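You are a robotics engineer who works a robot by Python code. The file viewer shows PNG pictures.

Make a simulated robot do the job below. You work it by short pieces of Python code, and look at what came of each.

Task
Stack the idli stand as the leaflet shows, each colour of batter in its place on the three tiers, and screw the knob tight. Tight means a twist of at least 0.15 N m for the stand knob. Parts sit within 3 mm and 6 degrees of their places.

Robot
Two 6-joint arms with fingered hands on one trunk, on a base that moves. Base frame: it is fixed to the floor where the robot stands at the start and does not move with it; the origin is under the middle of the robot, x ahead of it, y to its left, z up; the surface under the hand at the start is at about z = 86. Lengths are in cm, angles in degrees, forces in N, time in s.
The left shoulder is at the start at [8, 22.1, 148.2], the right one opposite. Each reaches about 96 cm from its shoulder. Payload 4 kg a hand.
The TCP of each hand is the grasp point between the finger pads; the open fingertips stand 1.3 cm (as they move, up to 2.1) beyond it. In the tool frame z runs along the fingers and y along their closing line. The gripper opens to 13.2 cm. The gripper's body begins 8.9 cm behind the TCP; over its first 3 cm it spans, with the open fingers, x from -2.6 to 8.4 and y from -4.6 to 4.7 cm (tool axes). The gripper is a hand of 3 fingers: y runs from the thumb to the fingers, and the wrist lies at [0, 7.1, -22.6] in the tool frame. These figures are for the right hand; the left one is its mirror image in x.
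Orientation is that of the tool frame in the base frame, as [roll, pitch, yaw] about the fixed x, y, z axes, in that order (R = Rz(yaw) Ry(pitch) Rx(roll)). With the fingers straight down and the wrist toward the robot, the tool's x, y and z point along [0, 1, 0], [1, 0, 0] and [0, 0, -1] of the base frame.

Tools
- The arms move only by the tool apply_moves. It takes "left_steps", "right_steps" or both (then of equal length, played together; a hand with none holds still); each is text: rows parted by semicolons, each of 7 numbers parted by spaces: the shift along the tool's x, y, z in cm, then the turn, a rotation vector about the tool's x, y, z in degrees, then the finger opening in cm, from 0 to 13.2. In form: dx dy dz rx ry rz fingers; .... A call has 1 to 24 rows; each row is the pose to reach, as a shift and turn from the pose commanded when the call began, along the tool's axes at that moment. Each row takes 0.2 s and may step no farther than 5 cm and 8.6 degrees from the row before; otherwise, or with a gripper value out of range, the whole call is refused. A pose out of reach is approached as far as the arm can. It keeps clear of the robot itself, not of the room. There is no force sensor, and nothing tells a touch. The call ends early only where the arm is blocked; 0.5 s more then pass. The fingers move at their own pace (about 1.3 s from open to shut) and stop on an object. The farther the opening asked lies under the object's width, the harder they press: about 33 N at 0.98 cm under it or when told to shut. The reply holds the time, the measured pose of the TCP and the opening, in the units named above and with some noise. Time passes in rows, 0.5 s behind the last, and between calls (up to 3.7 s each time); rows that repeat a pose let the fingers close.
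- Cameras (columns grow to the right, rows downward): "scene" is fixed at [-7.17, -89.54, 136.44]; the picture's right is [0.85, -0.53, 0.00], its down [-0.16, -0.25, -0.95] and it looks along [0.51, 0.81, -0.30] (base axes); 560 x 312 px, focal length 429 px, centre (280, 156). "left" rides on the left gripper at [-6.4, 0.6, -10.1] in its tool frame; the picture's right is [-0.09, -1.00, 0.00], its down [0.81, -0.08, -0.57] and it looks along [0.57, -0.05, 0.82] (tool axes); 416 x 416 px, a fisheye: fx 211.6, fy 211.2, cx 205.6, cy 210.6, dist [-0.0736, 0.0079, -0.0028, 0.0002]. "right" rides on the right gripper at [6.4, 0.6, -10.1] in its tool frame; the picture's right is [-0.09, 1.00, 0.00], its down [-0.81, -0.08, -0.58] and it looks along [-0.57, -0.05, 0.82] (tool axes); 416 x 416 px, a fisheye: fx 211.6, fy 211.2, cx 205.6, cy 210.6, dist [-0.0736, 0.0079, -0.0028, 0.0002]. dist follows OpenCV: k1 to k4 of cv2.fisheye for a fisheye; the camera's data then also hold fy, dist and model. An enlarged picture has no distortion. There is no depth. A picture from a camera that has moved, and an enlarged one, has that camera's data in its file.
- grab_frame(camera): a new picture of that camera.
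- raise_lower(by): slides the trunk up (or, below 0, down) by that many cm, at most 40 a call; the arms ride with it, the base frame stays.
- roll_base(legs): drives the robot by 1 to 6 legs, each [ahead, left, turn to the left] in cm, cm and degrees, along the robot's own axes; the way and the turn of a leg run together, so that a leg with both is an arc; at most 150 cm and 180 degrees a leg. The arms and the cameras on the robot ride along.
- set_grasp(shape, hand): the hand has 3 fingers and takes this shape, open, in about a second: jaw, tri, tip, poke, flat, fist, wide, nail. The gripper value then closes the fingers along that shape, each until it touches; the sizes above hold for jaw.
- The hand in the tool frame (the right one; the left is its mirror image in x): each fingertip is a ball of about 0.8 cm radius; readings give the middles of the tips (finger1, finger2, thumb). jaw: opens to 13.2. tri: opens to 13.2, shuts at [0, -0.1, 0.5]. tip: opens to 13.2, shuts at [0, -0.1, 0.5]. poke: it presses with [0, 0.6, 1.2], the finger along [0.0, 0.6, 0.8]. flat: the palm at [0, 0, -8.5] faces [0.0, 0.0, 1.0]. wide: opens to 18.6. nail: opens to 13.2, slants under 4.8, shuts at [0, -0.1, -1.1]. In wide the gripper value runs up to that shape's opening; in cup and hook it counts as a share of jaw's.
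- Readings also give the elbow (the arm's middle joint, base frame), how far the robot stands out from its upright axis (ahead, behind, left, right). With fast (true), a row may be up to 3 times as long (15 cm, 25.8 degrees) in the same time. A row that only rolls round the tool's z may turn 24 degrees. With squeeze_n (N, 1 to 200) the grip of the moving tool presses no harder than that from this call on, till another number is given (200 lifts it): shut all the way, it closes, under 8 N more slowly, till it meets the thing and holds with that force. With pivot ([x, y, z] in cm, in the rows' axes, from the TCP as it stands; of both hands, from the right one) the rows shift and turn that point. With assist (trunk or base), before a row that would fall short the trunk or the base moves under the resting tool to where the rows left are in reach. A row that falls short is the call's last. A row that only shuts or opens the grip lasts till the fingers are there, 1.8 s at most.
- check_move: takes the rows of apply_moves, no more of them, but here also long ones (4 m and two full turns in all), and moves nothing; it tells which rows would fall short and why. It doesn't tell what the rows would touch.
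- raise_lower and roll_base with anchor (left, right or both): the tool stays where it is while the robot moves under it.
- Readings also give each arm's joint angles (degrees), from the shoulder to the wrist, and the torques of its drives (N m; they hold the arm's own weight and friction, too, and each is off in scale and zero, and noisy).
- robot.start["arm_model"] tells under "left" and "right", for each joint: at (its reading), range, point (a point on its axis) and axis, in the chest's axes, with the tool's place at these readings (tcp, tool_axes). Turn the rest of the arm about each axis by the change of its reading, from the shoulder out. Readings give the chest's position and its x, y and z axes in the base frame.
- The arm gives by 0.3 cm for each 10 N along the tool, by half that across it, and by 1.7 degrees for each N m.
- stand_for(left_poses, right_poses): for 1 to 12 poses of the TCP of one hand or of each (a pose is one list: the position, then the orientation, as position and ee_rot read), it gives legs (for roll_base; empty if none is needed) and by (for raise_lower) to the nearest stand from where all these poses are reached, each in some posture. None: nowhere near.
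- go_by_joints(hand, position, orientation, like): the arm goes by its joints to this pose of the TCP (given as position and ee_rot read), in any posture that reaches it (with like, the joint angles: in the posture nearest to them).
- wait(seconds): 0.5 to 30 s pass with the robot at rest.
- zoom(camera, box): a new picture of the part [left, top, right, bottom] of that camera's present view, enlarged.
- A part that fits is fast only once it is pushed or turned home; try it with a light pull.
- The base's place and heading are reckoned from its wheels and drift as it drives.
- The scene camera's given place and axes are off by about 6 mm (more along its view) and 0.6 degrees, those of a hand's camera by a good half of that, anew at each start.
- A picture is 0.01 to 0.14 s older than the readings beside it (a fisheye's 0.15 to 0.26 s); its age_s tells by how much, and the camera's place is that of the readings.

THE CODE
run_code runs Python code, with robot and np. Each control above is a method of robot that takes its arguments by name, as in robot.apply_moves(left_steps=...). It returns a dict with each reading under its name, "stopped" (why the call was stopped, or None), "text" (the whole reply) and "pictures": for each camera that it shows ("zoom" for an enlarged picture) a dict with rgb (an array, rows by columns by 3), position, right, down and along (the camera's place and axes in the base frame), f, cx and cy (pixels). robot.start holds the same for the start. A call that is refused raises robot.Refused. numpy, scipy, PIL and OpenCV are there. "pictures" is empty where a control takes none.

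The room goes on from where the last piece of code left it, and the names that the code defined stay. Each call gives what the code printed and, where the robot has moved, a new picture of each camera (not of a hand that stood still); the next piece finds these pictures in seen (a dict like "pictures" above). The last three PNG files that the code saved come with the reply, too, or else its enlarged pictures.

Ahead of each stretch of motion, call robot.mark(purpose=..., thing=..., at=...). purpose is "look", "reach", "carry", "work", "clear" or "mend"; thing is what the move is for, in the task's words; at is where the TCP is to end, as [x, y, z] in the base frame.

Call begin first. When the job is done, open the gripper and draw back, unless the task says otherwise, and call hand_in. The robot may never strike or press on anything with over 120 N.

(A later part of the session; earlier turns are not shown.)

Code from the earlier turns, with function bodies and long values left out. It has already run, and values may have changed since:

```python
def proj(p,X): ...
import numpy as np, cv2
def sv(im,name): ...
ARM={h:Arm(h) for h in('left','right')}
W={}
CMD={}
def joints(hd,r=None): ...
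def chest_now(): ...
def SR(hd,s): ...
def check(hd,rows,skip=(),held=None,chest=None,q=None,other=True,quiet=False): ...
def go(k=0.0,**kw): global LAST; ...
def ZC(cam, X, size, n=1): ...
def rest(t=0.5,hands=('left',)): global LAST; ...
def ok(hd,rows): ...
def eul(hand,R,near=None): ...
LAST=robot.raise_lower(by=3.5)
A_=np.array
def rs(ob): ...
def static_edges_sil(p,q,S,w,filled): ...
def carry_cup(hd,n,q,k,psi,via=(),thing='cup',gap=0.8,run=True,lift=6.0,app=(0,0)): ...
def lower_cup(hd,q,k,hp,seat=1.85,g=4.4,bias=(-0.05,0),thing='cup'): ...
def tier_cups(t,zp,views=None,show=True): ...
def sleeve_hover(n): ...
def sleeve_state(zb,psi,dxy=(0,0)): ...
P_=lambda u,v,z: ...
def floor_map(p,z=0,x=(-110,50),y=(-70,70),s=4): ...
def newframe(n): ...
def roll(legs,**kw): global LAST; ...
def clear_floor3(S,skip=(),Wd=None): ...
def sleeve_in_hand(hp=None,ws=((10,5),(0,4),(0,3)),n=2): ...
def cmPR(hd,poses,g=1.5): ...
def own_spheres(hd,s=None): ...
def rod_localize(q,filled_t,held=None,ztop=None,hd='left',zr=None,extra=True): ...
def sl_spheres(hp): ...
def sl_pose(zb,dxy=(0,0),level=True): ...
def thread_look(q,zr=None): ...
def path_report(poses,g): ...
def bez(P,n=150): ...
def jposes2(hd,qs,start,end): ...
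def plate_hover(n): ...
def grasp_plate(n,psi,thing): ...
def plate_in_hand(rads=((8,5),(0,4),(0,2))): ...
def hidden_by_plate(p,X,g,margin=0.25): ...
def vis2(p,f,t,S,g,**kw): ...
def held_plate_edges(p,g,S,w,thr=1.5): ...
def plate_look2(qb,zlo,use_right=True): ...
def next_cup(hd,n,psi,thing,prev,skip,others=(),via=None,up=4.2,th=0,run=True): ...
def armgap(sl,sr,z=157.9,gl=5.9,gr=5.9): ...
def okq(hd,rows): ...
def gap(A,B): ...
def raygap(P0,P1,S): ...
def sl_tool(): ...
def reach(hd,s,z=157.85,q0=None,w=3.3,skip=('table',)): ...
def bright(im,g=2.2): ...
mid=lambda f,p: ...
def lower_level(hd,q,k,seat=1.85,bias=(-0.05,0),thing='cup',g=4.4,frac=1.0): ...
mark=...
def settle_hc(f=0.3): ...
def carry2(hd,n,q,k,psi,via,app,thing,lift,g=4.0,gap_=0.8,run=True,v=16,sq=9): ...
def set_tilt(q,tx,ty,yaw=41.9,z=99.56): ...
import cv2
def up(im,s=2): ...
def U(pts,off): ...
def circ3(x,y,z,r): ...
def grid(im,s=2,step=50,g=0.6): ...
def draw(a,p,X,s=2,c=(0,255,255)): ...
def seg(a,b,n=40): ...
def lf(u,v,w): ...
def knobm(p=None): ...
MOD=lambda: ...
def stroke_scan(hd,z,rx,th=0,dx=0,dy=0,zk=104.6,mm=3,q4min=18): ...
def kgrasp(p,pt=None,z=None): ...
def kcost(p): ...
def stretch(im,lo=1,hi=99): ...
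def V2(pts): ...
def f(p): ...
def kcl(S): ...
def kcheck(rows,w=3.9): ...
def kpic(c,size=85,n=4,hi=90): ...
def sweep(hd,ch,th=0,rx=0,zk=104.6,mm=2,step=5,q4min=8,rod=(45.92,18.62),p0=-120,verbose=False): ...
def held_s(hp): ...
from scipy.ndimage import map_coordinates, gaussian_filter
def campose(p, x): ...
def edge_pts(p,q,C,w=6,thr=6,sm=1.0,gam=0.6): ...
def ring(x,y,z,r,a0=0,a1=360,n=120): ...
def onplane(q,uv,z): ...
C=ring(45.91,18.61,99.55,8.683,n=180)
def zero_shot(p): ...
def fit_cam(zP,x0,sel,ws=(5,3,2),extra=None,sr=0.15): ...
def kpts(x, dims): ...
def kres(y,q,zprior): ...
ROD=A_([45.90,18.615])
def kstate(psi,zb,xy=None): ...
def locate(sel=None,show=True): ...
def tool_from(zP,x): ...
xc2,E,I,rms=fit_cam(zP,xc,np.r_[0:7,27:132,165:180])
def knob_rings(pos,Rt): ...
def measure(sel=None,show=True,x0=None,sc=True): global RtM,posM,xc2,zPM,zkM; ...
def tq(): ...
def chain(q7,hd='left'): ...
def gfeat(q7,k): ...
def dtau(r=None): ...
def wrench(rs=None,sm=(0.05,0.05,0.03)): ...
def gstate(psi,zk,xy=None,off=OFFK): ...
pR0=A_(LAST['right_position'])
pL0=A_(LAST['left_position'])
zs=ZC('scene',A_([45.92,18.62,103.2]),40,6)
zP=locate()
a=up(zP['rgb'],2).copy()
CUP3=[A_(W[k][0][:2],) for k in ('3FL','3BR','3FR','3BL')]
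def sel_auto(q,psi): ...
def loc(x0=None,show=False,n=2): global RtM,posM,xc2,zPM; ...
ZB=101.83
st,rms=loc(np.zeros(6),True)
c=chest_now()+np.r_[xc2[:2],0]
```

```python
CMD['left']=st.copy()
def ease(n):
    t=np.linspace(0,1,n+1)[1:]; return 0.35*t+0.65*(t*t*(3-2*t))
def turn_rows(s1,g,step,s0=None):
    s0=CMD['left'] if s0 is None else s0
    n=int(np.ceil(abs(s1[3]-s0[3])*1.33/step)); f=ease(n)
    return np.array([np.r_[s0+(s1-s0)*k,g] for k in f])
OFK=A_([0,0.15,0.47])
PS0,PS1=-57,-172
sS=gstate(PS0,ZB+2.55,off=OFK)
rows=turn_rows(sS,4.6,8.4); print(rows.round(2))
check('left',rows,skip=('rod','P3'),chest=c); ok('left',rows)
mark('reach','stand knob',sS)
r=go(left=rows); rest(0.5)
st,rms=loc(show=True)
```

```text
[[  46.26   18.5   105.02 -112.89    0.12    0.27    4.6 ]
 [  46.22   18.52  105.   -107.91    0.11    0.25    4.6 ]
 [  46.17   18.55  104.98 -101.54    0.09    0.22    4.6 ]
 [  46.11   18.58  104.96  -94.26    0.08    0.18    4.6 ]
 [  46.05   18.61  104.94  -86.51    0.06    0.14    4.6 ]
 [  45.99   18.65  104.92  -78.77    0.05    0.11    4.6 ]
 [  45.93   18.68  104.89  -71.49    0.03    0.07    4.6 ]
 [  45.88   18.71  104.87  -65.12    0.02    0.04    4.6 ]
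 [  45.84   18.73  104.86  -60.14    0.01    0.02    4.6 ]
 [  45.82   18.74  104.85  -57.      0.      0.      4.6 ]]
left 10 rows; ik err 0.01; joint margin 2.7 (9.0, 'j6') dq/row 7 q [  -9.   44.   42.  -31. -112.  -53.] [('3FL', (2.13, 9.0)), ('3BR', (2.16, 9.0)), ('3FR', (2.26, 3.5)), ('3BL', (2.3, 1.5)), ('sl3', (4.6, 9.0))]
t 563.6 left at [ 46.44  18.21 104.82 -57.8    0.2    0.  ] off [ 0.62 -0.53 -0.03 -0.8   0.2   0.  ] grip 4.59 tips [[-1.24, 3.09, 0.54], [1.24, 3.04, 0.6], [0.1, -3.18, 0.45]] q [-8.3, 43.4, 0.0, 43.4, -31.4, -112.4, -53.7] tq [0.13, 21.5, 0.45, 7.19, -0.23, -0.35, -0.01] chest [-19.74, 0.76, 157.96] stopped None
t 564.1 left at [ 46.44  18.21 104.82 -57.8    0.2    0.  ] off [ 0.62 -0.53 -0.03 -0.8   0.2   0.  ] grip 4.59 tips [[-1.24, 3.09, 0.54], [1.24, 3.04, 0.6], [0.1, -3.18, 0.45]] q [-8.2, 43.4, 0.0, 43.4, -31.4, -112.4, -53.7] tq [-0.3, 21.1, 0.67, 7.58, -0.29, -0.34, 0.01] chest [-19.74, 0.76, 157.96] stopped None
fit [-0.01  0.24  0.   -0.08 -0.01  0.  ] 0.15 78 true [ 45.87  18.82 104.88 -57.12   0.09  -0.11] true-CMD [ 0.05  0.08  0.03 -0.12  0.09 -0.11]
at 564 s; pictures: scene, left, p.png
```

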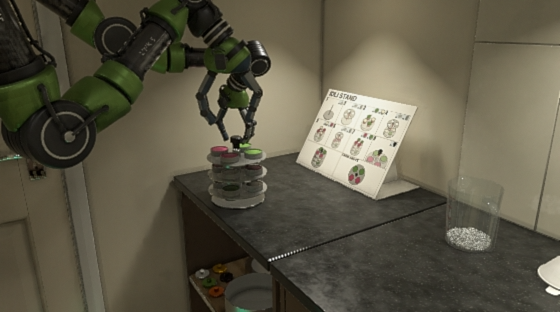

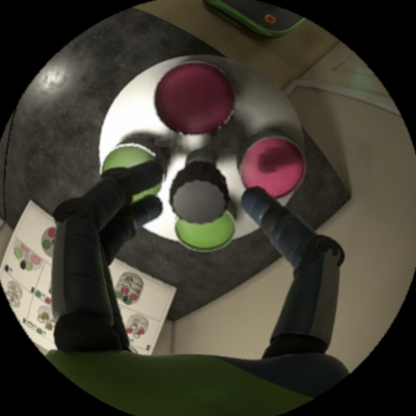

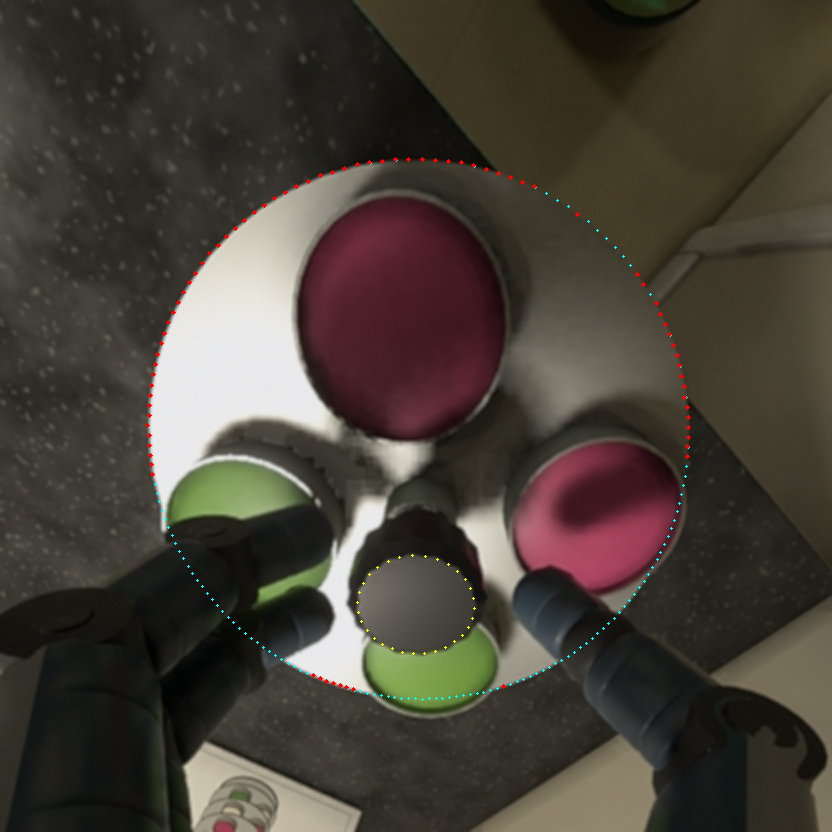

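```python
def side(n=5):
    zs=ZC('scene',A_([45.92,18.62,103.2]),40,n); return zs
SREF=side(); sv(up(SREF['rgb'],2),'s0.png')
SBASE=ZC('scene',A_([45.92,18.62,92]),110,5)
CMD['left'][:3]+=0.7*(st[:3]-CMD['left'][:3])
sS=gstate(PS0,ZB+2.55,off=OFK)
sM=gstate(-115,ZB+2.55-0.04,off=OFK)
rows=np.r_[[np.r_[sS,4.6],np.r_[sS,2.0]],turn_rows(sM,2.0,8.4,sS)]
ok('left',rows)
mark('work','stand knob',sM)
r=go(left=rows,squeeze_n=10); print(wrench())
sv(up(side()['rgb'],2),'s.png')
st,rms=loc(show=True)
```

```text
t 567.5 left at [  46.5    18.16  104.77 -115.8    -0.2     0.1 ] off [ 0.54 -0.59 -0.04 -0.8  -0.2   0.1 ] grip 2.82 tips [[-1.16, 2.06, 0.53], [1.1, 2.13, 0.58], [0.03, -2.24, 0.35]] q [-9.8, 29.1, 0.0, 67.9, -38.8, -86.1, -105.7] tq [-0.48, 18.06, 0.5, 8.86, -0.07, 0.22, 0.01] chest [-19.77, 0.79, 157.96] stopped None
(array([ 0.07,  1.37, -0.41,  0.01, -0.01,  0.02]), array([-0.39, -0.16,  0.67,  0.34,  0.1 , -0.02]))
fit [-0.06  0.11  0.01  0.03 -0.08 -0.  ] 0.14 96 true [  45.9    18.75  104.73 -115.05   -0.11    0.09] true-CMD [-0.06 -0.   -0.08 -0.05 -0.11  0.09]
at 567 s; pictures: scene, left, s0.png, s.png, p.png
```

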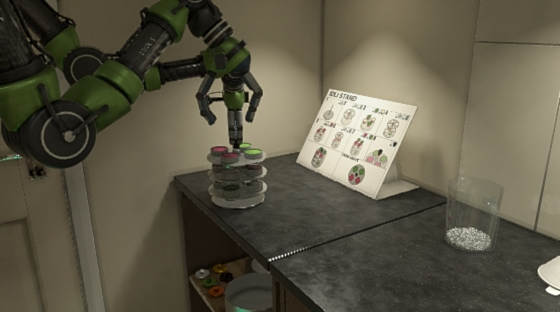

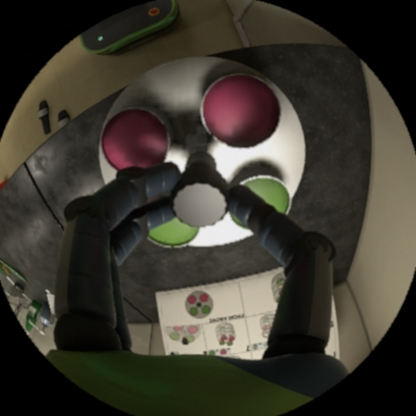

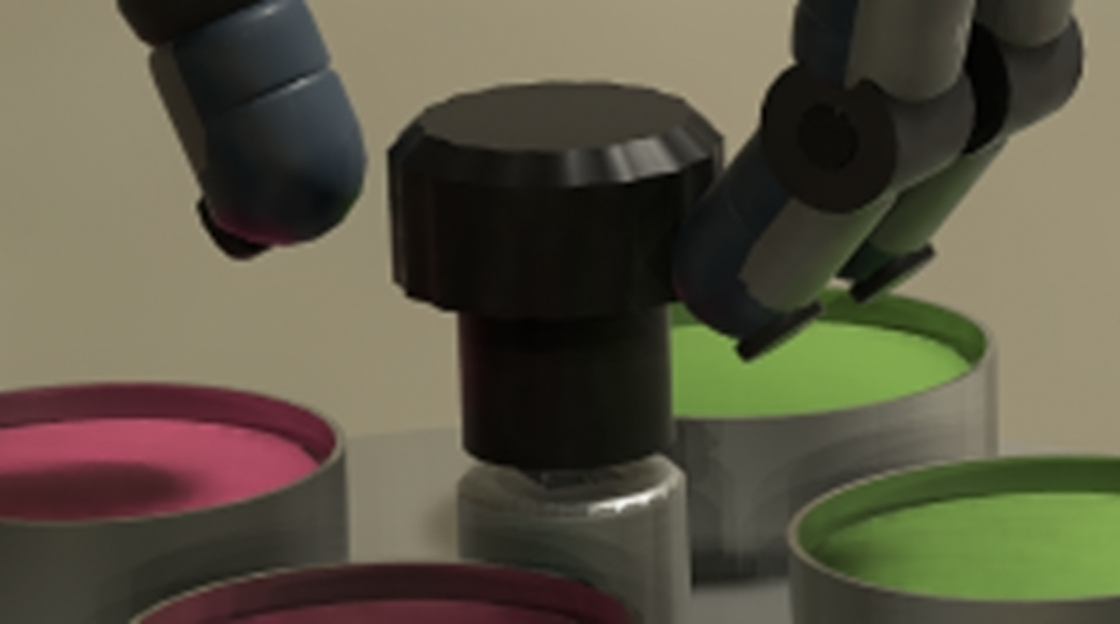

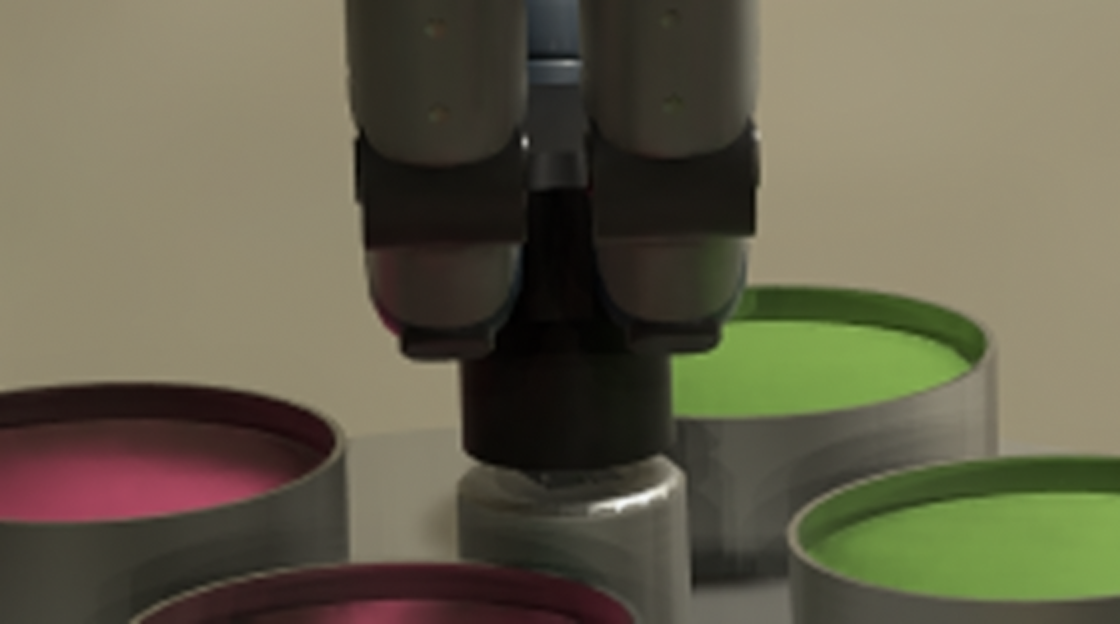

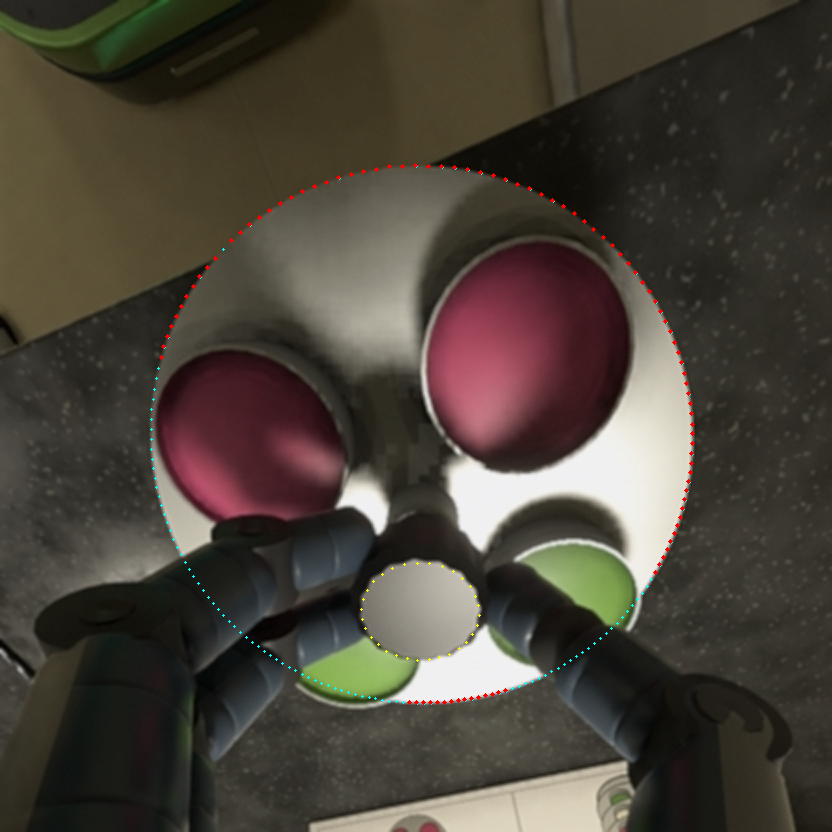

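```python
sE=gstate(PS1,ZB+2.55-0.05,ROD+[0,0.03],off=OFK)
rows=turn_rows(sE,2.0,8.4); ok('left',rows)
mark('work','stand knob',sE)
r=go(left=rows); print(wrench())
st,rms=loc()
TURNED=66+115
sS=gstate(PS0,ZB+2.55-0.03,off=OFK)
rows=np.r_[[np.r_[CMD['left'],4.6]],turn_rows(sS,4.6,15)]
mark('reach','stand knob',sS)
try:
    r=go(left=rows)
except robot.Refused as e:
    print('refused',e)
S1=side(); sv(up(S1['rgb'],2),'s.png')
st,rms=loc(show=True)
```

```text
t 570.6 left at [  46.72   18.07  104.88 -172.7     0.      0.1 ] off [ 0.67 -0.6   0.08 -0.7   0.    0.1 ] grip 2.79 tips [[-1.16, 2.06, 0.53], [1.1, 2.13, 0.58], [0.03, -2.24, 0.35]] q [-4.6, 21.0, 0.0, 80.7, -9.5, -62.5, -165.3] tq [-1.13, 17.24, 0.57, 10.39, 0.11, 0.31, 0.11] chest [-19.73, 0.8, 157.96] stopped None
(array([ 2.3 ,  0.92, -4.16, -0.01,  0.02, -0.01]), array([-1.03,  0.74,  1.61,  0.13, -0.18,  0.08]))
fit [-0.09  0.17 -0.03 -0.08  0.21 -0.  ] 0.21 98 true [  46.04   18.68  104.76 -171.93    0.18   -0.14] true-CMD [-0.01  0.02 -0.04  0.07  0.18 -0.14]
t 574.3 left at [ 46.5   18.2  105.01 -58.     0.2    0.1 ] off [ 0.68 -0.54  0.19 -1.    0.2   0.1 ] grip 4.59 tips [[-1.08, 3.01, 0.52], [1.24, 3.15, 0.53], [0.03, -3.18, 0.4]] q [-8.3, 43.0, 0.0, 44.1, -31.6, -112.6, -53.8] tq [0.38, 21.45, 0.62, 7.36, -0.2, -0.38, 0.04] chest [-19.74, 0.77, 157.96] stopped None
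fit [-0.12  0.33 -0.01 -0.08  0.01  0.  ] 0.14 77 true [ 45.75  18.8  104.88 -57.27   0.21  -0.06] true-CMD [-0.07  0.06  0.06 -0.27  0.21 -0.06]
at 574 s; pictures: scene, left, s.png, p.png
```

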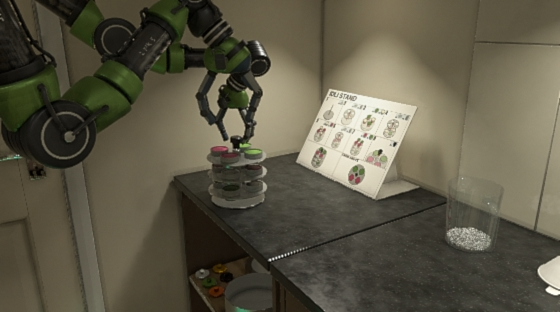

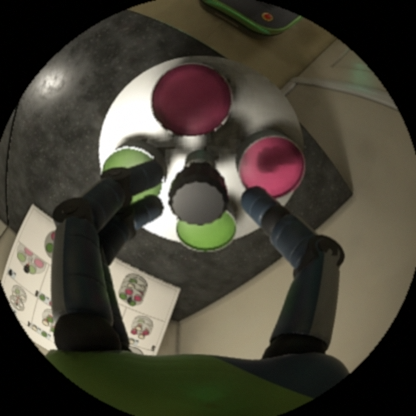

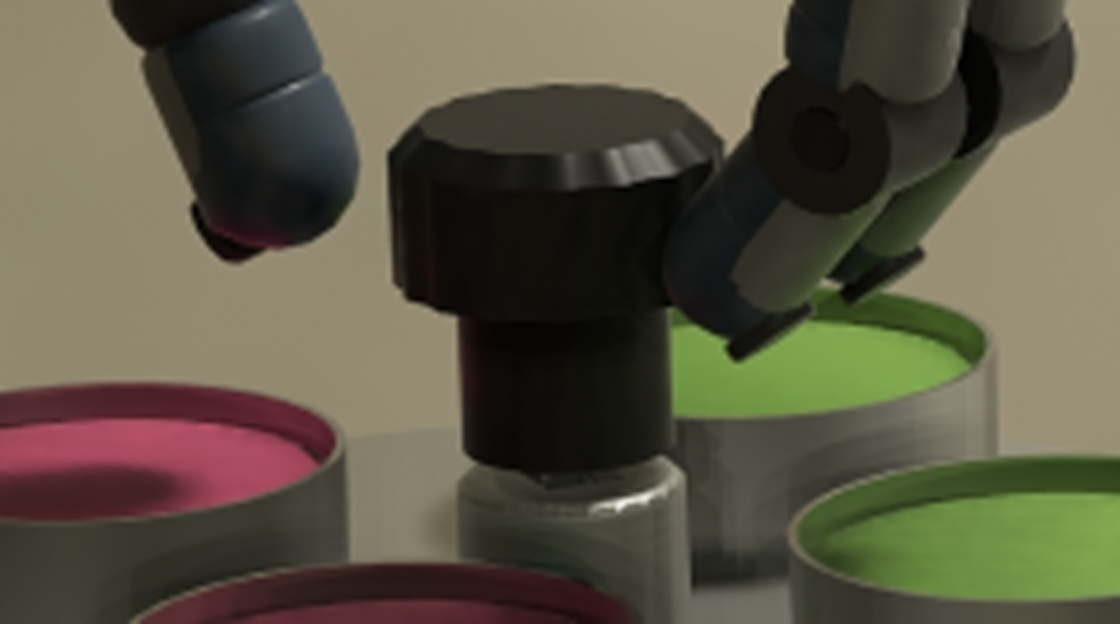

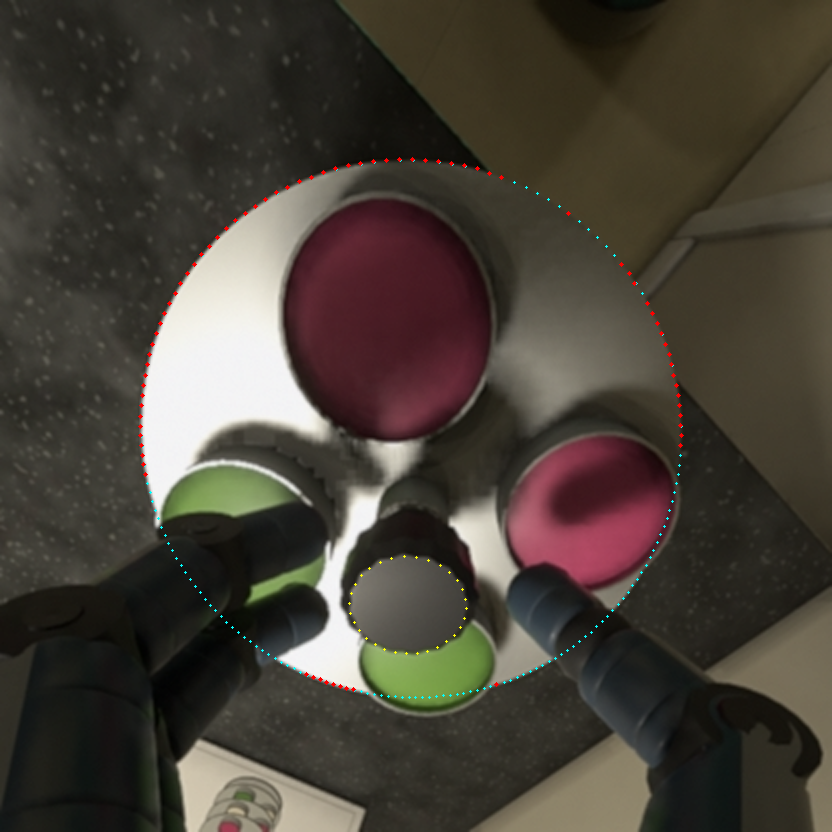

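```python
def gray(p): return cv2.cvtColor(p['rgb'],cv2.COLOR_RGB2GRAY).astype(np.float32)
def shift(p0,p1,box,m=26):
    x0,y0,x1,y1=box; A0,A1=gray(p0),gray(p1)
    T=A0[y0:y1,x0:x1]; xs,ys=max(x0-m,0),max(y0-m,0); Sx=A1[ys:y1+m,xs:x1+m]
    R_=cv2.matchTemplate(Sx,T,cv2.TM_CCOEFF_NORMED); j,i=np.unravel_index(R_.argmax(),R_.shape)
    sub=lambda a,b,c_:0.5*(a-c_)/(a-2*b+c_)
    dx=i+(sub(*R_[j,i-1:i+2]) if 0<i<R_.shape[1]-1 else 0)+xs-x0; dy=j+(sub(*R_[j-1:j+2,i]) if 0<j<R_.shape[0]-1 else 0)+ys-y0
    return round(float(dx),2),round(float(dy),2),round(float(R_.max()),2)
def side_report(S):
    k=shift(SREF,S,(205,32,345,66)); h=shift(SREF,S,(222,250,352,280),12); cu=shift(SREF,S,(385,220,555,305),26); cl=shift(SREF,S,(5,185,185,270),26)
    drop=(k[1]-h[1]*0)/45.3
    print('knob',k,'drop %.3f'%drop,'hub',h,'cupFR',cu,'cupFL',cl); return drop,k,h,cu,cl
side_report(S1)
def stroke(zb,ps1=PS1):
    sS=gstate(PS0,zb+2.55,off=OFK)
    n=19; f=ease(n); rows=[np.r_[sS,2.0]]
    for k in f:
        ps=PS0+(ps1-PS0)*k; u=np.clip((-115-ps)/57,0,1)
        rows.append(np.r_[gstate(ps,zb+2.55-0.035*k-0.14*u,ROD+u*A_([0.04,0.04])+[0,0.02],off=OFK),2.0])
    rows=np.array(rows); mark('work','stand knob',rows[-1])
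    go(left=rows); w=wrench(); print('   wrench',w); return w
def back(zb):
    sS=gstate(PS0,zb+2.55,off=OFK)
    rows=np.r_[[np.r_[CMD['left'],4.6]],turn_rows(sS,4.6,15)]
    mark('reach','stand knob',sS); go(left=rows)
    S=side(3); d=side_report(S); st,rms=loc()
    return S,d,st,rms
CMD['left'][:3]+=0.5*(st[:3]-CMD['left'][:3])
drop=0.033
for i in range(3):
    w=stroke(ZB-drop); TURNED+=115
    S,d,st,rms=back(ZB-drop-0.032)
    if abs(d[0]-drop-0.032)>0.015 or abs(d[2][0])>3 or abs(d[3][0])>4 or rms>0.3 or np.abs(st[:3]-CMD['left'][:3]).max()>0.3: print('CHECK'); break
    drop=d[0]; CMD['left'][:3]+=0.5*(st[:3]-CMD['left'][:3])
sv(up(S['rgb'],2),'s.png')
```

```text
knob (-0.08, 1.51, 0.99) drop 0.033 hub (0.18, 0.09, 1.0) cupFR (0.04, 0.04, 1.0) cupFL (-0.0, 0.08, 1.0)
t 579.3 left at [  46.71   18.19  104.89 -172.7     0.2    -0.  ] off [ 0.62 -0.51  0.25 -0.7   0.2  -0.  ] grip 2.74 tips [[-1.12, 2.11, 0.52], [1.24, 2.15, 0.45], [0.04, -2.2, 0.37]] q [-4.6, 21.2, 0.0, 80.3, -9.5, -62.4, -165.3] tq [0.04, 14.1, 0.53, 7.6, 0.16, 0.22, -0.04] chest [-19.72, 0.75, 158.07] stopped None
   wrench (array([ 0.35,  0.27,  3.3 , -0.01,  0.01,  0.03]), array([ 0.14, -2.46, -1.18,  0.18, -0.26, -0.07]))
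t 583.0 left at [ 46.42  18.02 104.74 -58.     0.3    0.  ] off [ 0.6  -0.72 -0.05 -1.    0.3   0.  ] grip 4.61 tips [[-1.16, 3.17, 0.47], [1.23, 3.11, 0.5], [0.03, -3.15, 0.41]] q [-8.4, 43.1, 0.0, 43.9, -31.5, -112.4, -53.7] tq [0.1, 21.24, 0.42, 7.79, -0.2, -0.41, 0.07] chest [-19.81, 0.67, 158.01] stopped None
knob (0.27, 2.95, 1.0) drop 0.065 hub (0.21, 0.16, 1.0) cupFR (0.12, 0.07, 1.0) cupFL (0.07, 0.14, 1.0)
fit [-0.12  0.41 -0.01 -0.11  0.11  0.  ] 0.15 78 true [ 45.73  18.8  104.78 -57.1    0.14   0.  ] true-CMD [-0.09  0.06 -0.01 -0.1   0.14  0.  ]
t 588.0 left at [  46.78   18.06  104.72 -172.7     0.2     0.1 ] off [ 0.69 -0.64  0.11 -0.7   0.2   0.1 ] grip 2.83 tips [[-1.16, 2.11, 0.53], [1.13, 2.16, 0.49], [-0.08, -2.21, 0.33]] q [-4.7, 21.2, 0.0, 80.2, -9.6, -62.2, -165.2] tq [-0.48, 14.98, 0.55, 7.88, 0.34, 0.43, 0.08] chest [-19.68, 0.82, 157.97] stopped None
   wrench (array([-0.39,  1.16,  2.78, -0.  ,  0.  ,  0.02]), array([-0.38, -1.58, -0.91,  0.37, -0.06,  0.05]))
t 591.8 left at [ 46.59  18.09 104.79 -57.8    0.     0.3 ] off [ 0.77 -0.65  0.04 -0.8   0.    0.3 ] grip 4.63 tips [[-1.23, 3.08, 0.44], [1.23, 3.06, 0.48], [-0.04, -3.22, 0.43]] q [-8.4, 43.9, 0.0, 42.3, -31.4, -112.3, -53.2] tq [0.47, 20.64, 0.5, 7.96, -0.22, -0.41, -0.02] chest [-19.7, 0.69, 157.86] stopped None
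knob (0.6, 4.44, 0.99) drop 0.098 hub (0.41, 0.29, 0.99) cupFR (0.31, 0.09, 1.0) cupFL (0.21, 0.16, 0.99)
fit [-0.04  0.25  0.05 -0.07 -0.02  0.  ] 0.16 75 true [ 45.9   18.72 104.79 -57.02   0.09   0.24] true-CMD [ 0.08 -0.03  0.04 -0.02  0.09  0.24]
t 596.8 left at [  46.76   18.    104.72 -172.8     0.      0.1 ] off [ 0.67 -0.7   0.14 -0.8   0.    0.1 ] grip 2.85 tips [[-1.25, 2.09, 0.54], [1.21, 2.13, 0.6], [-0.06, -2.16, 0.31]] q [-4.8, 21.3, 0.0, 80.0, -9.7, -62.2, -165.3] tq [-0.55, 15.83, 0.71, 7.48, 0.35, 0.59, 0.08] chest [-20.01, 0.74, 158.07] stopped None
   wrench (array([-1.43,  1.24,  3.32, -0.01, -0.02,  0.02]), array([-0.45, -0.76, -1.31,  0.38,  0.11,  0.05]))
t 600.9 left at [ 46.51  18.04 104.88 -57.7    0.3   -0.1 ] off [ 0.69 -0.7   0.16 -0.7   0.3  -0.1 ] grip 4.67 tips [[-1.19, 3.15, 0.5], [1.19, 3.03, 0.48], [0.05, -3.21, 0.39]] q [-8.4, 43.3, 0.0, 43.4, -31.4, -112.3, -53.3] tq [-0.29, 21.37, 0.48, 7.28, -0.21, -0.26, 0.05] chest [-19.72, 0.76, 157.94] stopped None
knob (0.6, 5.85, 0.99) drop 0.129 hub (0.44, 0.25, 0.99) cupFR (0.27, 0.12, 1.0) cupFL (0.21, 0.21, 0.99)
fit [-0.13  0.36  0.15 -0.1   0.01 -0.  ] 0.17 79 true [ 45.77  18.72 104.75 -57.08   0.25  -0.07] true-CMD [-0.04 -0.02  0.03 -0.08  0.25 -0.07]
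at 601 s; pictures: scene, s.png
```

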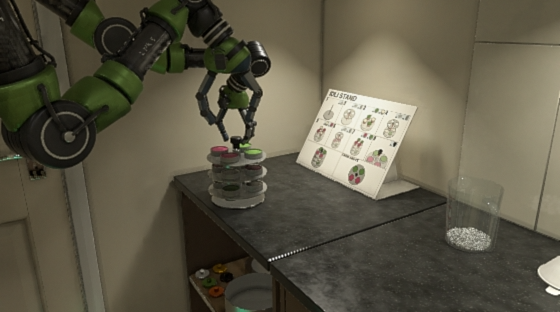

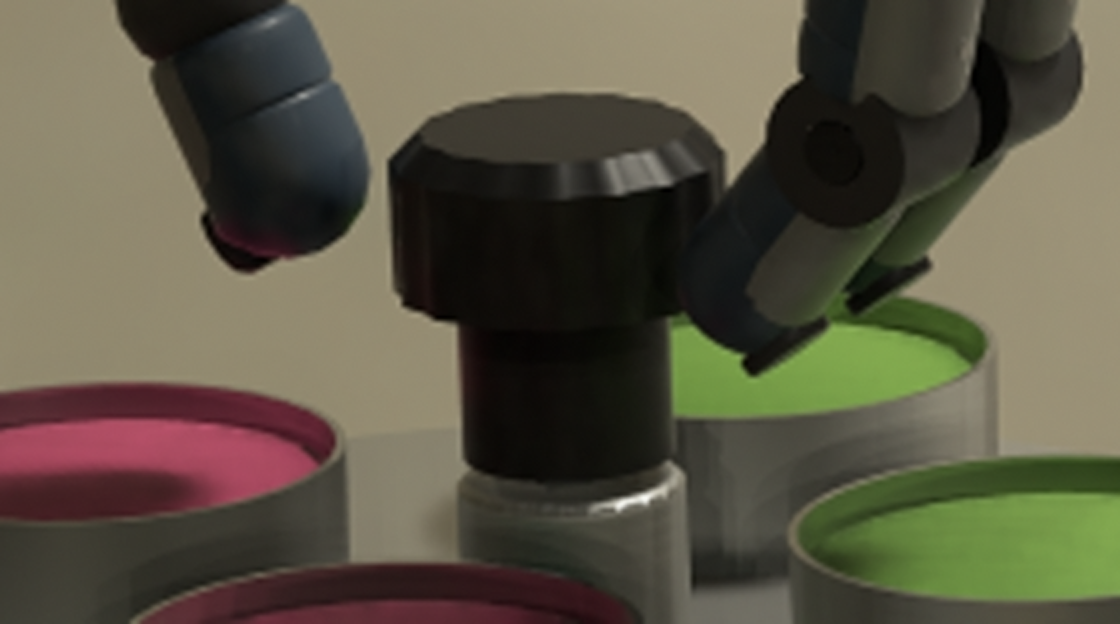

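```python
for i in range(4):
    w=stroke(ZB-drop); TURNED+=115
    S,d,st,rms=back(ZB-drop-0.032)
    if abs(d[0]-drop-0.032)>0.012 or abs(d[2][0])>3 or abs(d[3][0])>4 or rms>0.3 or np.abs(st[:3]-CMD['left'][:3]).max()>0.3: print('CHECK'); break
    drop=d[0]; CMD['left'][:3]+=0.5*(st[:3]-CMD['left'][:3])
sv(up(S['rgb'],2),'s.png')
zr=ZC('right',A_([45.92,18.62,102.0]),40,6); sv(up((np.clip(zr['rgb']/255.,0,1)**0.6*255).astype(np.uint8),2),'r.png')
```

```text
t 606.0 left at [  46.69   18.    104.74 -172.5    -0.1     0.1 ] off [ 0.6  -0.7   0.19 -0.5  -0.1   0.1 ] grip 2.91 tips [[-1.24, 2.12, 0.55], [1.22, 2.07, 0.57], [0.02, -2.23, 0.3]] q [-4.8, 21.2, 0.0, 80.1, -10.0, -62.3, -165.0] tq [0.76, 16.32, 0.57, 8.13, -0.38, 0.41, -0.18] chest [-19.78, 0.63, 157.91] stopped None
   wrench (array([-0.24, -1.57,  1.08, -0.02, -0.01,  0.02]), array([ 0.86, -0.24, -0.65, -0.35, -0.07, -0.21]))
t 610.4 left at [ 46.42  18.11 104.73 -57.6    0.2   -0.  ] off [ 0.6  -0.63  0.04 -0.6   0.2  -0.  ] grip 4.52 tips [[-1.22, 3.05, 0.46], [1.23, 3.09, 0.56], [0.01, -3.25, 0.41]] q [-8.3, 43.4, 0.0, 42.9, -31.2, -112.1, -53.1] tq [-0.38, 21.53, 0.47, 7.3, -0.2, -0.25, 0.04] chest [-19.79, 0.73, 158.04] stopped None
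knob (0.84, 7.35, 0.99) drop 0.162 hub (0.43, 0.32, 0.99) cupFR (0.27, 0.13, 1.0) cupFL (0.2, 0.15, 0.99)
fit [-0.08  0.32  0.14 -0.05  0.    0.  ] 0.17 78 true [ 45.77  18.77 104.7  -56.96   0.15  -0.08] true-CMD [-0.05  0.02  0.01  0.04  0.15 -0.08]
t 615.3 left at [  46.66   18.12  104.61 -172.8     0.      0.1 ] off [ 0.57 -0.58  0.1  -0.8   0.    0.1 ] grip 2.74 tips [[-1.2, 2.06, 0.5], [1.2, 2.1, 0.56], [0.0, -2.23, 0.44]] q [-4.8, 21.3, 0.0, 79.7, -9.8, -62.0, -165.1] tq [-0.15, 14.27, 0.39, 7.73, 0.24, 0.34, 0.02] chest [-19.81, 0.79, 157.99] stopped None
   wrench (array([-0.15,  0.65,  3.4 , -0.  ,  0.01,  0.02]), array([-0.05, -2.33, -1.06,  0.27, -0.14, -0.01]))
t 619.1 left at [ 46.67  18.16 104.69 -57.8    0.4    0.1 ] off [ 0.85 -0.58  0.03 -0.8   0.4   0.1 ] grip 4.6 tips [[-1.18, 3.08, 0.54], [1.22, 3.12, 0.43], [-0.04, -3.3, 0.44]] q [-8.4, 43.3, 0.0, 43.2, -31.3, -112.0, -53.1] tq [0.17, 21.43, 0.47, 7.37, -0.19, -0.39, 0.06] chest [-19.72, 0.66, 157.99] stopped None
knob (0.7, 8.89, 0.99) drop 0.196 hub (0.58, 0.2, 0.98) cupFR (0.43, 0.17, 0.99) cupFL (0.31, 0.18, 0.99)
fit [ 0.1   0.29 -0.08 -0.13 -0.09 -0.  ] 0.16 82 true [ 45.83  18.73 104.48 -57.02   0.38  -0.15] true-CMD [ 0.01 -0.01 -0.18 -0.02  0.38 -0.15]
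t 624.2 left at [  46.66   18.01  104.46 -172.7    -0.1    -0.  ] off [ 0.57 -0.69 -0.02 -0.7  -0.1  -0.  ] grip 2.92 tips [[-1.17, 2.15, 0.42], [1.14, 2.1, 0.56], [-0.01, -2.17, 0.33]] q [-4.8, 21.3, 0.0, 79.7, -9.9, -62.0, -165.1] tq [-0.53, 17.4, 0.6, 9.0, 0.24, 0.71, 0.08] chest [-19.87, 0.76, 158.13] stopped None
   wrench (array([-0.81,  1.06, -0.31, -0.01, -0.01,  0.02]), array([-0.43,  0.8 ,  0.21,  0.27,  0.23,  0.05]))
t 627.9 left at [ 46.51  18.11 104.49 -58.     0.4    0.1 ] off [ 0.69 -0.63 -0.13 -1.    0.4   0.1 ] grip 4.48 tips [[-1.21, 2.95, 0.52], [1.2, 3.17, 0.48], [-0.05, -3.19, 0.41]] q [-8.4, 43.4, 0.0, 42.9, -31.3, -111.8, -53.3] tq [0.28, 21.4, 0.62, 7.23, -0.19, -0.4, 0.06] chest [-19.71, 0.68, 157.98] stopped None
knob (1.09, 10.29, 0.99) drop 0.227 hub (0.74, 0.29, 0.98) cupFR (0.54, 0.14, 0.99) cupFL (0.45, 0.15, 0.99)
fit [-0.07  0.31  0.07 -0.16 -0.06  0.  ] 0.2 81 true [ 45.88  18.72 104.56 -57.21   0.27  -0.18] true-CMD [ 0.06 -0.02 -0.06 -0.21  0.27 -0.18]
t 632.8 left at [  46.77   18.07  104.56 -172.8    -0.1    -0.2 ] off [ 0.68 -0.63  0.11 -0.8  -0.1  -0.2 ] grip 2.87 tips [[-1.2, 2.05, 0.43], [1.26, 2.04, 0.45], [0.02, -2.18, 0.26]] q [-4.8, 21.3, 0.0, 79.7, -9.8, -62.0, -165.2] tq [0.24, 15.58, 0.54, 8.78, 0.08, 0.53, -0.02] chest [-19.84, 0.7, 157.99] stopped None
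   wrench (array([-0.3 ,  0.13,  1.09,  0.  ,  0.01,  0.02]), array([ 0.34, -1.02, -0.01,  0.11,  0.05, -0.05]))
t 636.6 left at [ 46.53  18.03 104.63 -57.9    0.3    0.  ] off [ 0.71 -0.71  0.04 -0.9   0.3   0.  ] grip 4.59 tips [[-1.13, 3.09, 0.52], [1.22, 3.1, 0.51], [0.01, -3.14, 0.37]] q [-8.4, 43.3, 0.0, 43.0, -31.3, -111.9, -53.1] tq [0.37, 21.38, 0.48, 7.2, -0.18, -0.4, 0.06] chest [-19.67, 0.82, 157.99] stopped None
knob (0.83, 11.86, 0.99) drop 0.262 hub (0.77, 0.33, 0.98) cupFR (0.59, 0.17, 0.99) cupFL (0.47, 0.2, 0.99)
fit [-0.07  0.36  0.02 -0.14 -0.02  0.  ] 0.19 78 true [ 45.85  18.77 104.48 -57.03   0.3   -0.17] true-CMD [ 0.03  0.03 -0.11 -0.03  0.3  -0.17]
at 637 s; pictures: scene, s.png, r.png
```

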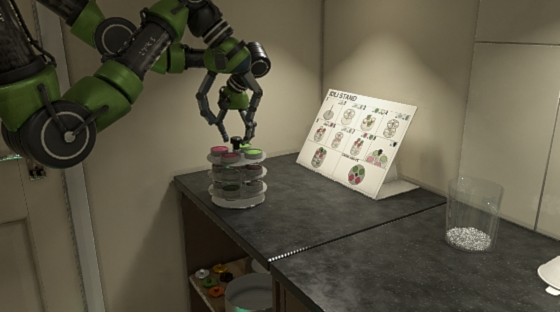

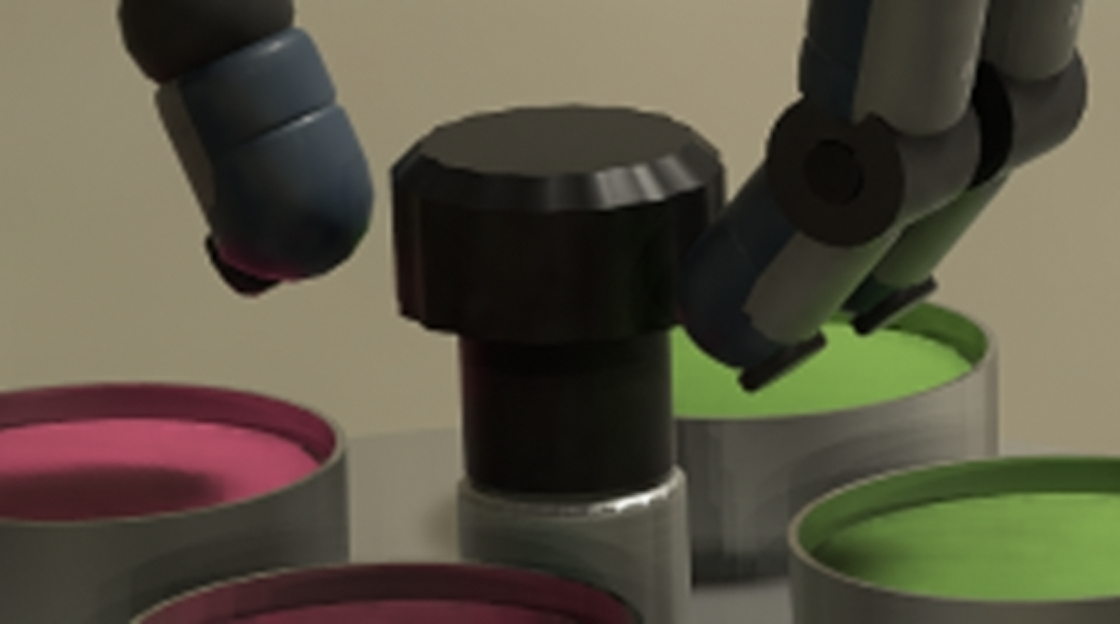

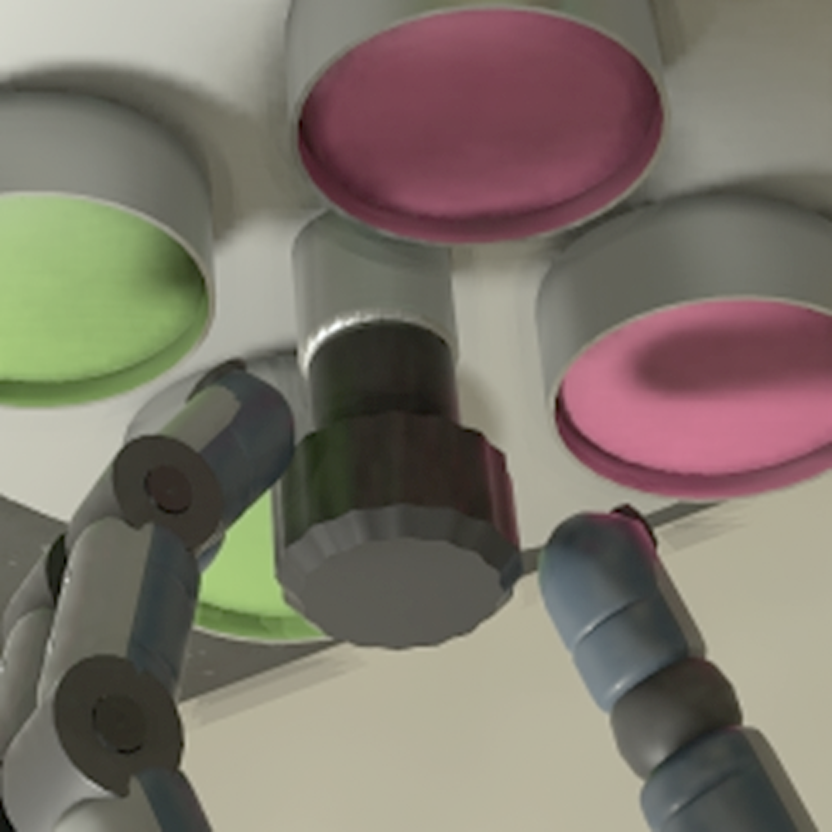

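```python
def seg(zb,pa,pb,g=2.0,close=False,dz=0.0,sq=None,step=8.4):
    def S_(ps):
        k=(ps-PS0)/(PS1-PS0); u=np.clip((-115-ps)/57,0,1)
        return gstate(ps,zb+2.55-0.035*k-0.14*u-dz,ROD+u*A_([0.04,0.04])+[0,0.02*(ps!=PS0)],off=OFK)
    n=int(np.ceil(abs(pb-pa)*1.33/step)); rows=[np.r_[gstate(PS0,zb+2.55,off=OFK),g]] if close else []
    rows+=[np.r_[S_(pa+(pb-pa)*k),g] for k in ease(n)]
    rows=np.array(rows); mark('work','stand knob',rows[-1])
    go(left=rows,**({'squeeze_n':sq} if sq else {})); w=wrench(); print('   wrench',w); return w
drop=0.256
for i in range(2):
    w=seg(ZB-drop,PS0,PS1,close=True,sq=5 if i==0 else None); TURNED+=115
    S,d,st,rms=back(ZB-drop-0.032)
    if abs(d[0]-0.005-drop-0.032)>0.012 or abs(d[2][0])>3 or abs(d[3][0])>4 or rms>0.3 or np.abs(st[:3]-CMD['left'][:3]).max()>0.3: print('CHECK'); break
    drop=d[0]-0.005; CMD['left'][:3]+=0.5*(st[:3]-CMD['left'][:3])
sv(up(S['rgb'],2),'s.png')
```

```text
t 641.7 left at [  46.76   18.12  104.49 -172.8    -0.3     0.  ] off [ 0.67 -0.58  0.07 -0.8  -0.3   0.  ] grip 2.94 tips [[-1.24, 2.22, 0.57], [1.2, 2.14, 0.47], [0.0, -2.3, 0.39]] q [-4.8, 21.2, 0.0, 79.9, -9.8, -62.1, -165.3] tq [-0.09, 14.23, 0.79, 7.98, 0.22, 0.21, 0.03] chest [-19.79, 0.75, 158.07] stopped None
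   wrench (array([0.69, 0.58, 2.52, 0.01, 0.01, 0.02]), array([ 0.01, -2.34, -0.81,  0.25, -0.27,  0.  ]))
t 645.5 left at [ 46.44  18.01 104.69 -57.9    0.4    0.  ] off [ 0.62 -0.73  0.13 -0.9   0.4   0.  ] grip 4.57 tips [[-1.21, 3.09, 0.5], [1.2, 3.07, 0.5], [-0.02, -3.23, 0.38]] q [-8.4, 43.3, 0.0, 43.2, -31.3, -112.1, -53.1] tq [0.32, 21.37, 0.46, 7.32, -0.19, -0.36, 0.05] chest [-19.73, 0.6, 158.06] stopped None
knob (1.26, 13.34, 0.99) drop 0.294 hub (0.93, 0.46, 0.96) cupFR (0.57, 0.21, 0.99) cupFL (0.44, 0.29, 0.99)
fit [-0.17  0.32 -0.12 -0.07 -0.06  0.  ] 0.19 80 true [ 45.8   18.71 104.61 -56.97   0.3   -0.1 ] true-CMD [-0.02 -0.03  0.05  0.03  0.3  -0.1 ]
t 650.4 left at [  46.71   18.12  104.59 -172.5     0.     -0.1 ] off [ 0.62 -0.58  0.2  -0.5   0.   -0.1 ] grip 2.87 tips [[-1.15, 2.12, 0.53], [1.15, 2.09, 0.48], [0.05, -2.26, 0.41]] q [-4.8, 21.4, 0.0, 79.6, -9.9, -62.0, -164.9] tq [-0.6, 16.06, 0.46, 7.46, 0.42, 0.51, 0.09] chest [-19.86, 0.85, 158.08] stopped None
   wrench (array([-0.98,  1.48,  2.89, -0.01, -0.02,  0.03]), array([-0.5 , -0.56, -1.32,  0.45,  0.03,  0.06]))
t 654.3 left at [ 46.41  17.98 104.71 -57.9    0.2    0.1 ] off [ 0.59 -0.76  0.18 -0.9   0.2   0.1 ] grip 4.62 tips [[-1.27, 3.05, 0.47], [1.16, 3.16, 0.4], [0.07, -3.21, 0.36]] q [-8.4, 43.5, 0.0, 42.8, -31.3, -112.0, -53.2] tq [0.17, 21.34, 0.55, 7.65, -0.21, -0.4, -0.01] chest [-19.82, 0.71, 157.95] stopped None
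knob (1.09, 14.75, 0.99) drop 0.326 hub (0.52, 0.63, 0.96) cupFR (0.66, 0.23, 0.99) cupFL (0.51, 0.31, 0.99)
fit [-0.15  0.31 -0.1  -0.09 -0.05  0.  ] 0.16 78 true [ 45.85  18.72 104.65 -57.05   0.17  -0.02] true-CMD [ 0.03 -0.02  0.12 -0.05  0.17 -0.02]
at 654 s; pictures: scene, s.png
```

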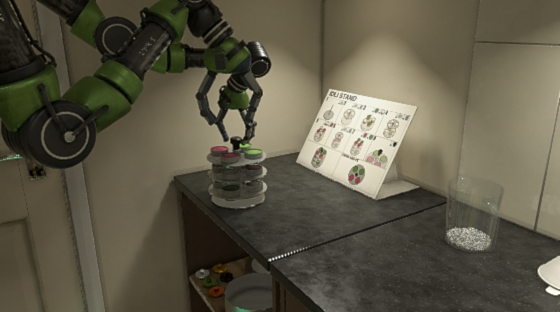

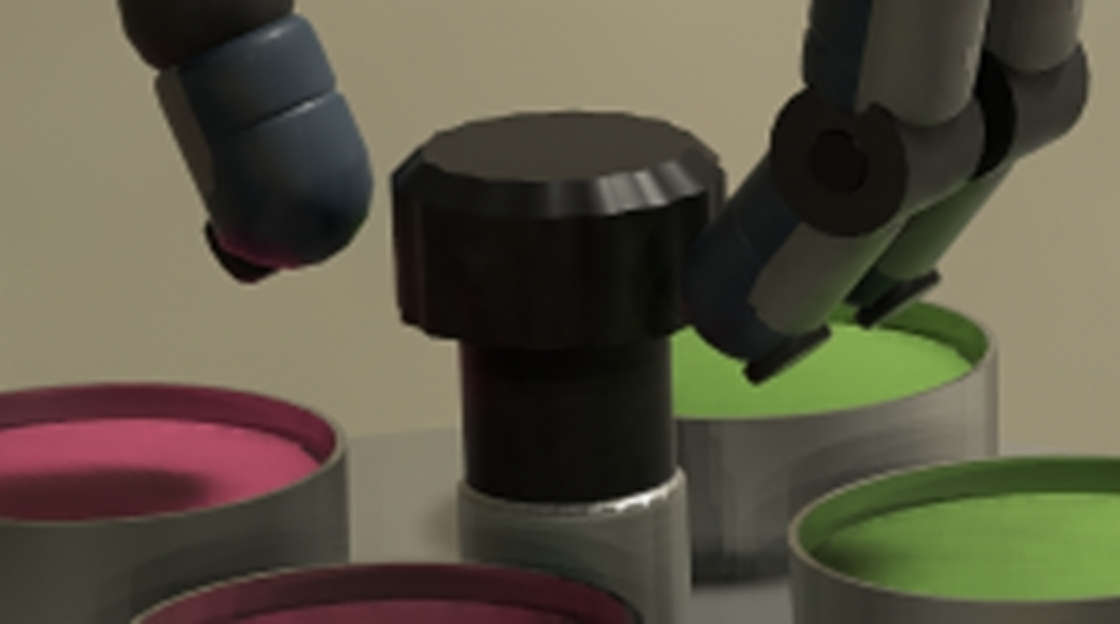

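```python
def kphase(show=False,zt=None):
    zt=ZB-drop+3.54 if zt is None else zt
    z=ZC('left',np.r_[ROD,zt],80,3); zero_shot(z); q=campose(z,xc2)
    G=gaussian_filter((z['rgb'].astype(float).mean(2)/255)**0.45*255,1.2)
    cen=ROD.copy(); ph=np.radians(np.arange(0,360,1.5))
    for it,w in enumerate((0.2,0.12,0.1)):
        rr=np.arange(1.39-w,1.39+w,0.004)
        X=np.stack([cen[0]+np.outer(np.cos(ph),rr),cen[1]+np.outer(np.sin(ph),rr),np.full((len(ph),len(rr)),zt)],-1)
        uv=proj(q,X); V=map_coordinates(G,[uv[...,1],uv[...,0]],order=1); Dv=np.abs(np.gradient(gaussian_filter(V,(0,1.5)),axis=1))
        j=Dv.argmax(1); r_=rr[j]; wt=np.sqrt(Dv.max(1)); wt0=wt/wt.mean(); wt=wt0.copy()
        B=np.c_[np.ones_like(ph),np.cos(ph),np.sin(ph),np.cos(2*ph),np.sin(2*ph),np.cos(16*ph),np.sin(16*ph)]
        for k in range(6):
            b=np.linalg.lstsq(B*wt[:,None],r_*wt,rcond=None)[0]; e=r_-B@b; wt=wt0/(1+(e/0.02)**2)**.5
        cen=cen+b[1:3]
    a=np.degrees(np.arctan2(b[6],b[5]))/16
    if show:
        im=up((np.clip(z['rgb']/255.,0,1)**0.45*255).astype(np.uint8),2).copy()
        an=np.radians(a+22.5*np.arange(16)); draw(im,q,np.c_[cen[0]+1.43*np.cos(an),cen[1]+1.43*np.sin(an),np.full(16,zt)],2,(255,0,0)); sv(im,'k.png')
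    return round(a%22.5,2),round(np.hypot(b[5],b[6]),3),cen.round(2),round(b[0],3),round(np.median(np.abs(e)),3)
drop=0.321
print(kphase(True))
def stand_shift(n=3):
    S=side(n); cu=shift(SREF,S,(400,235,555,305),26); cl=shift(SREF,S,(5,215,185,275),26); cn=shift(SREF,S,(70,278,320,300),11)
    return cu,cl,cn
print(stand_shift())
```

```text
(np.float64(11.82), np.float64(0.027), array([45.92, 18.65]), np.float64(1.413), np.float64(0.008))
((0.89, 0.22, 0.99), (0.53, 0.69, 0.98), (0.93, 0.04, 0.99))
at 654 s; pictures: k.png
```

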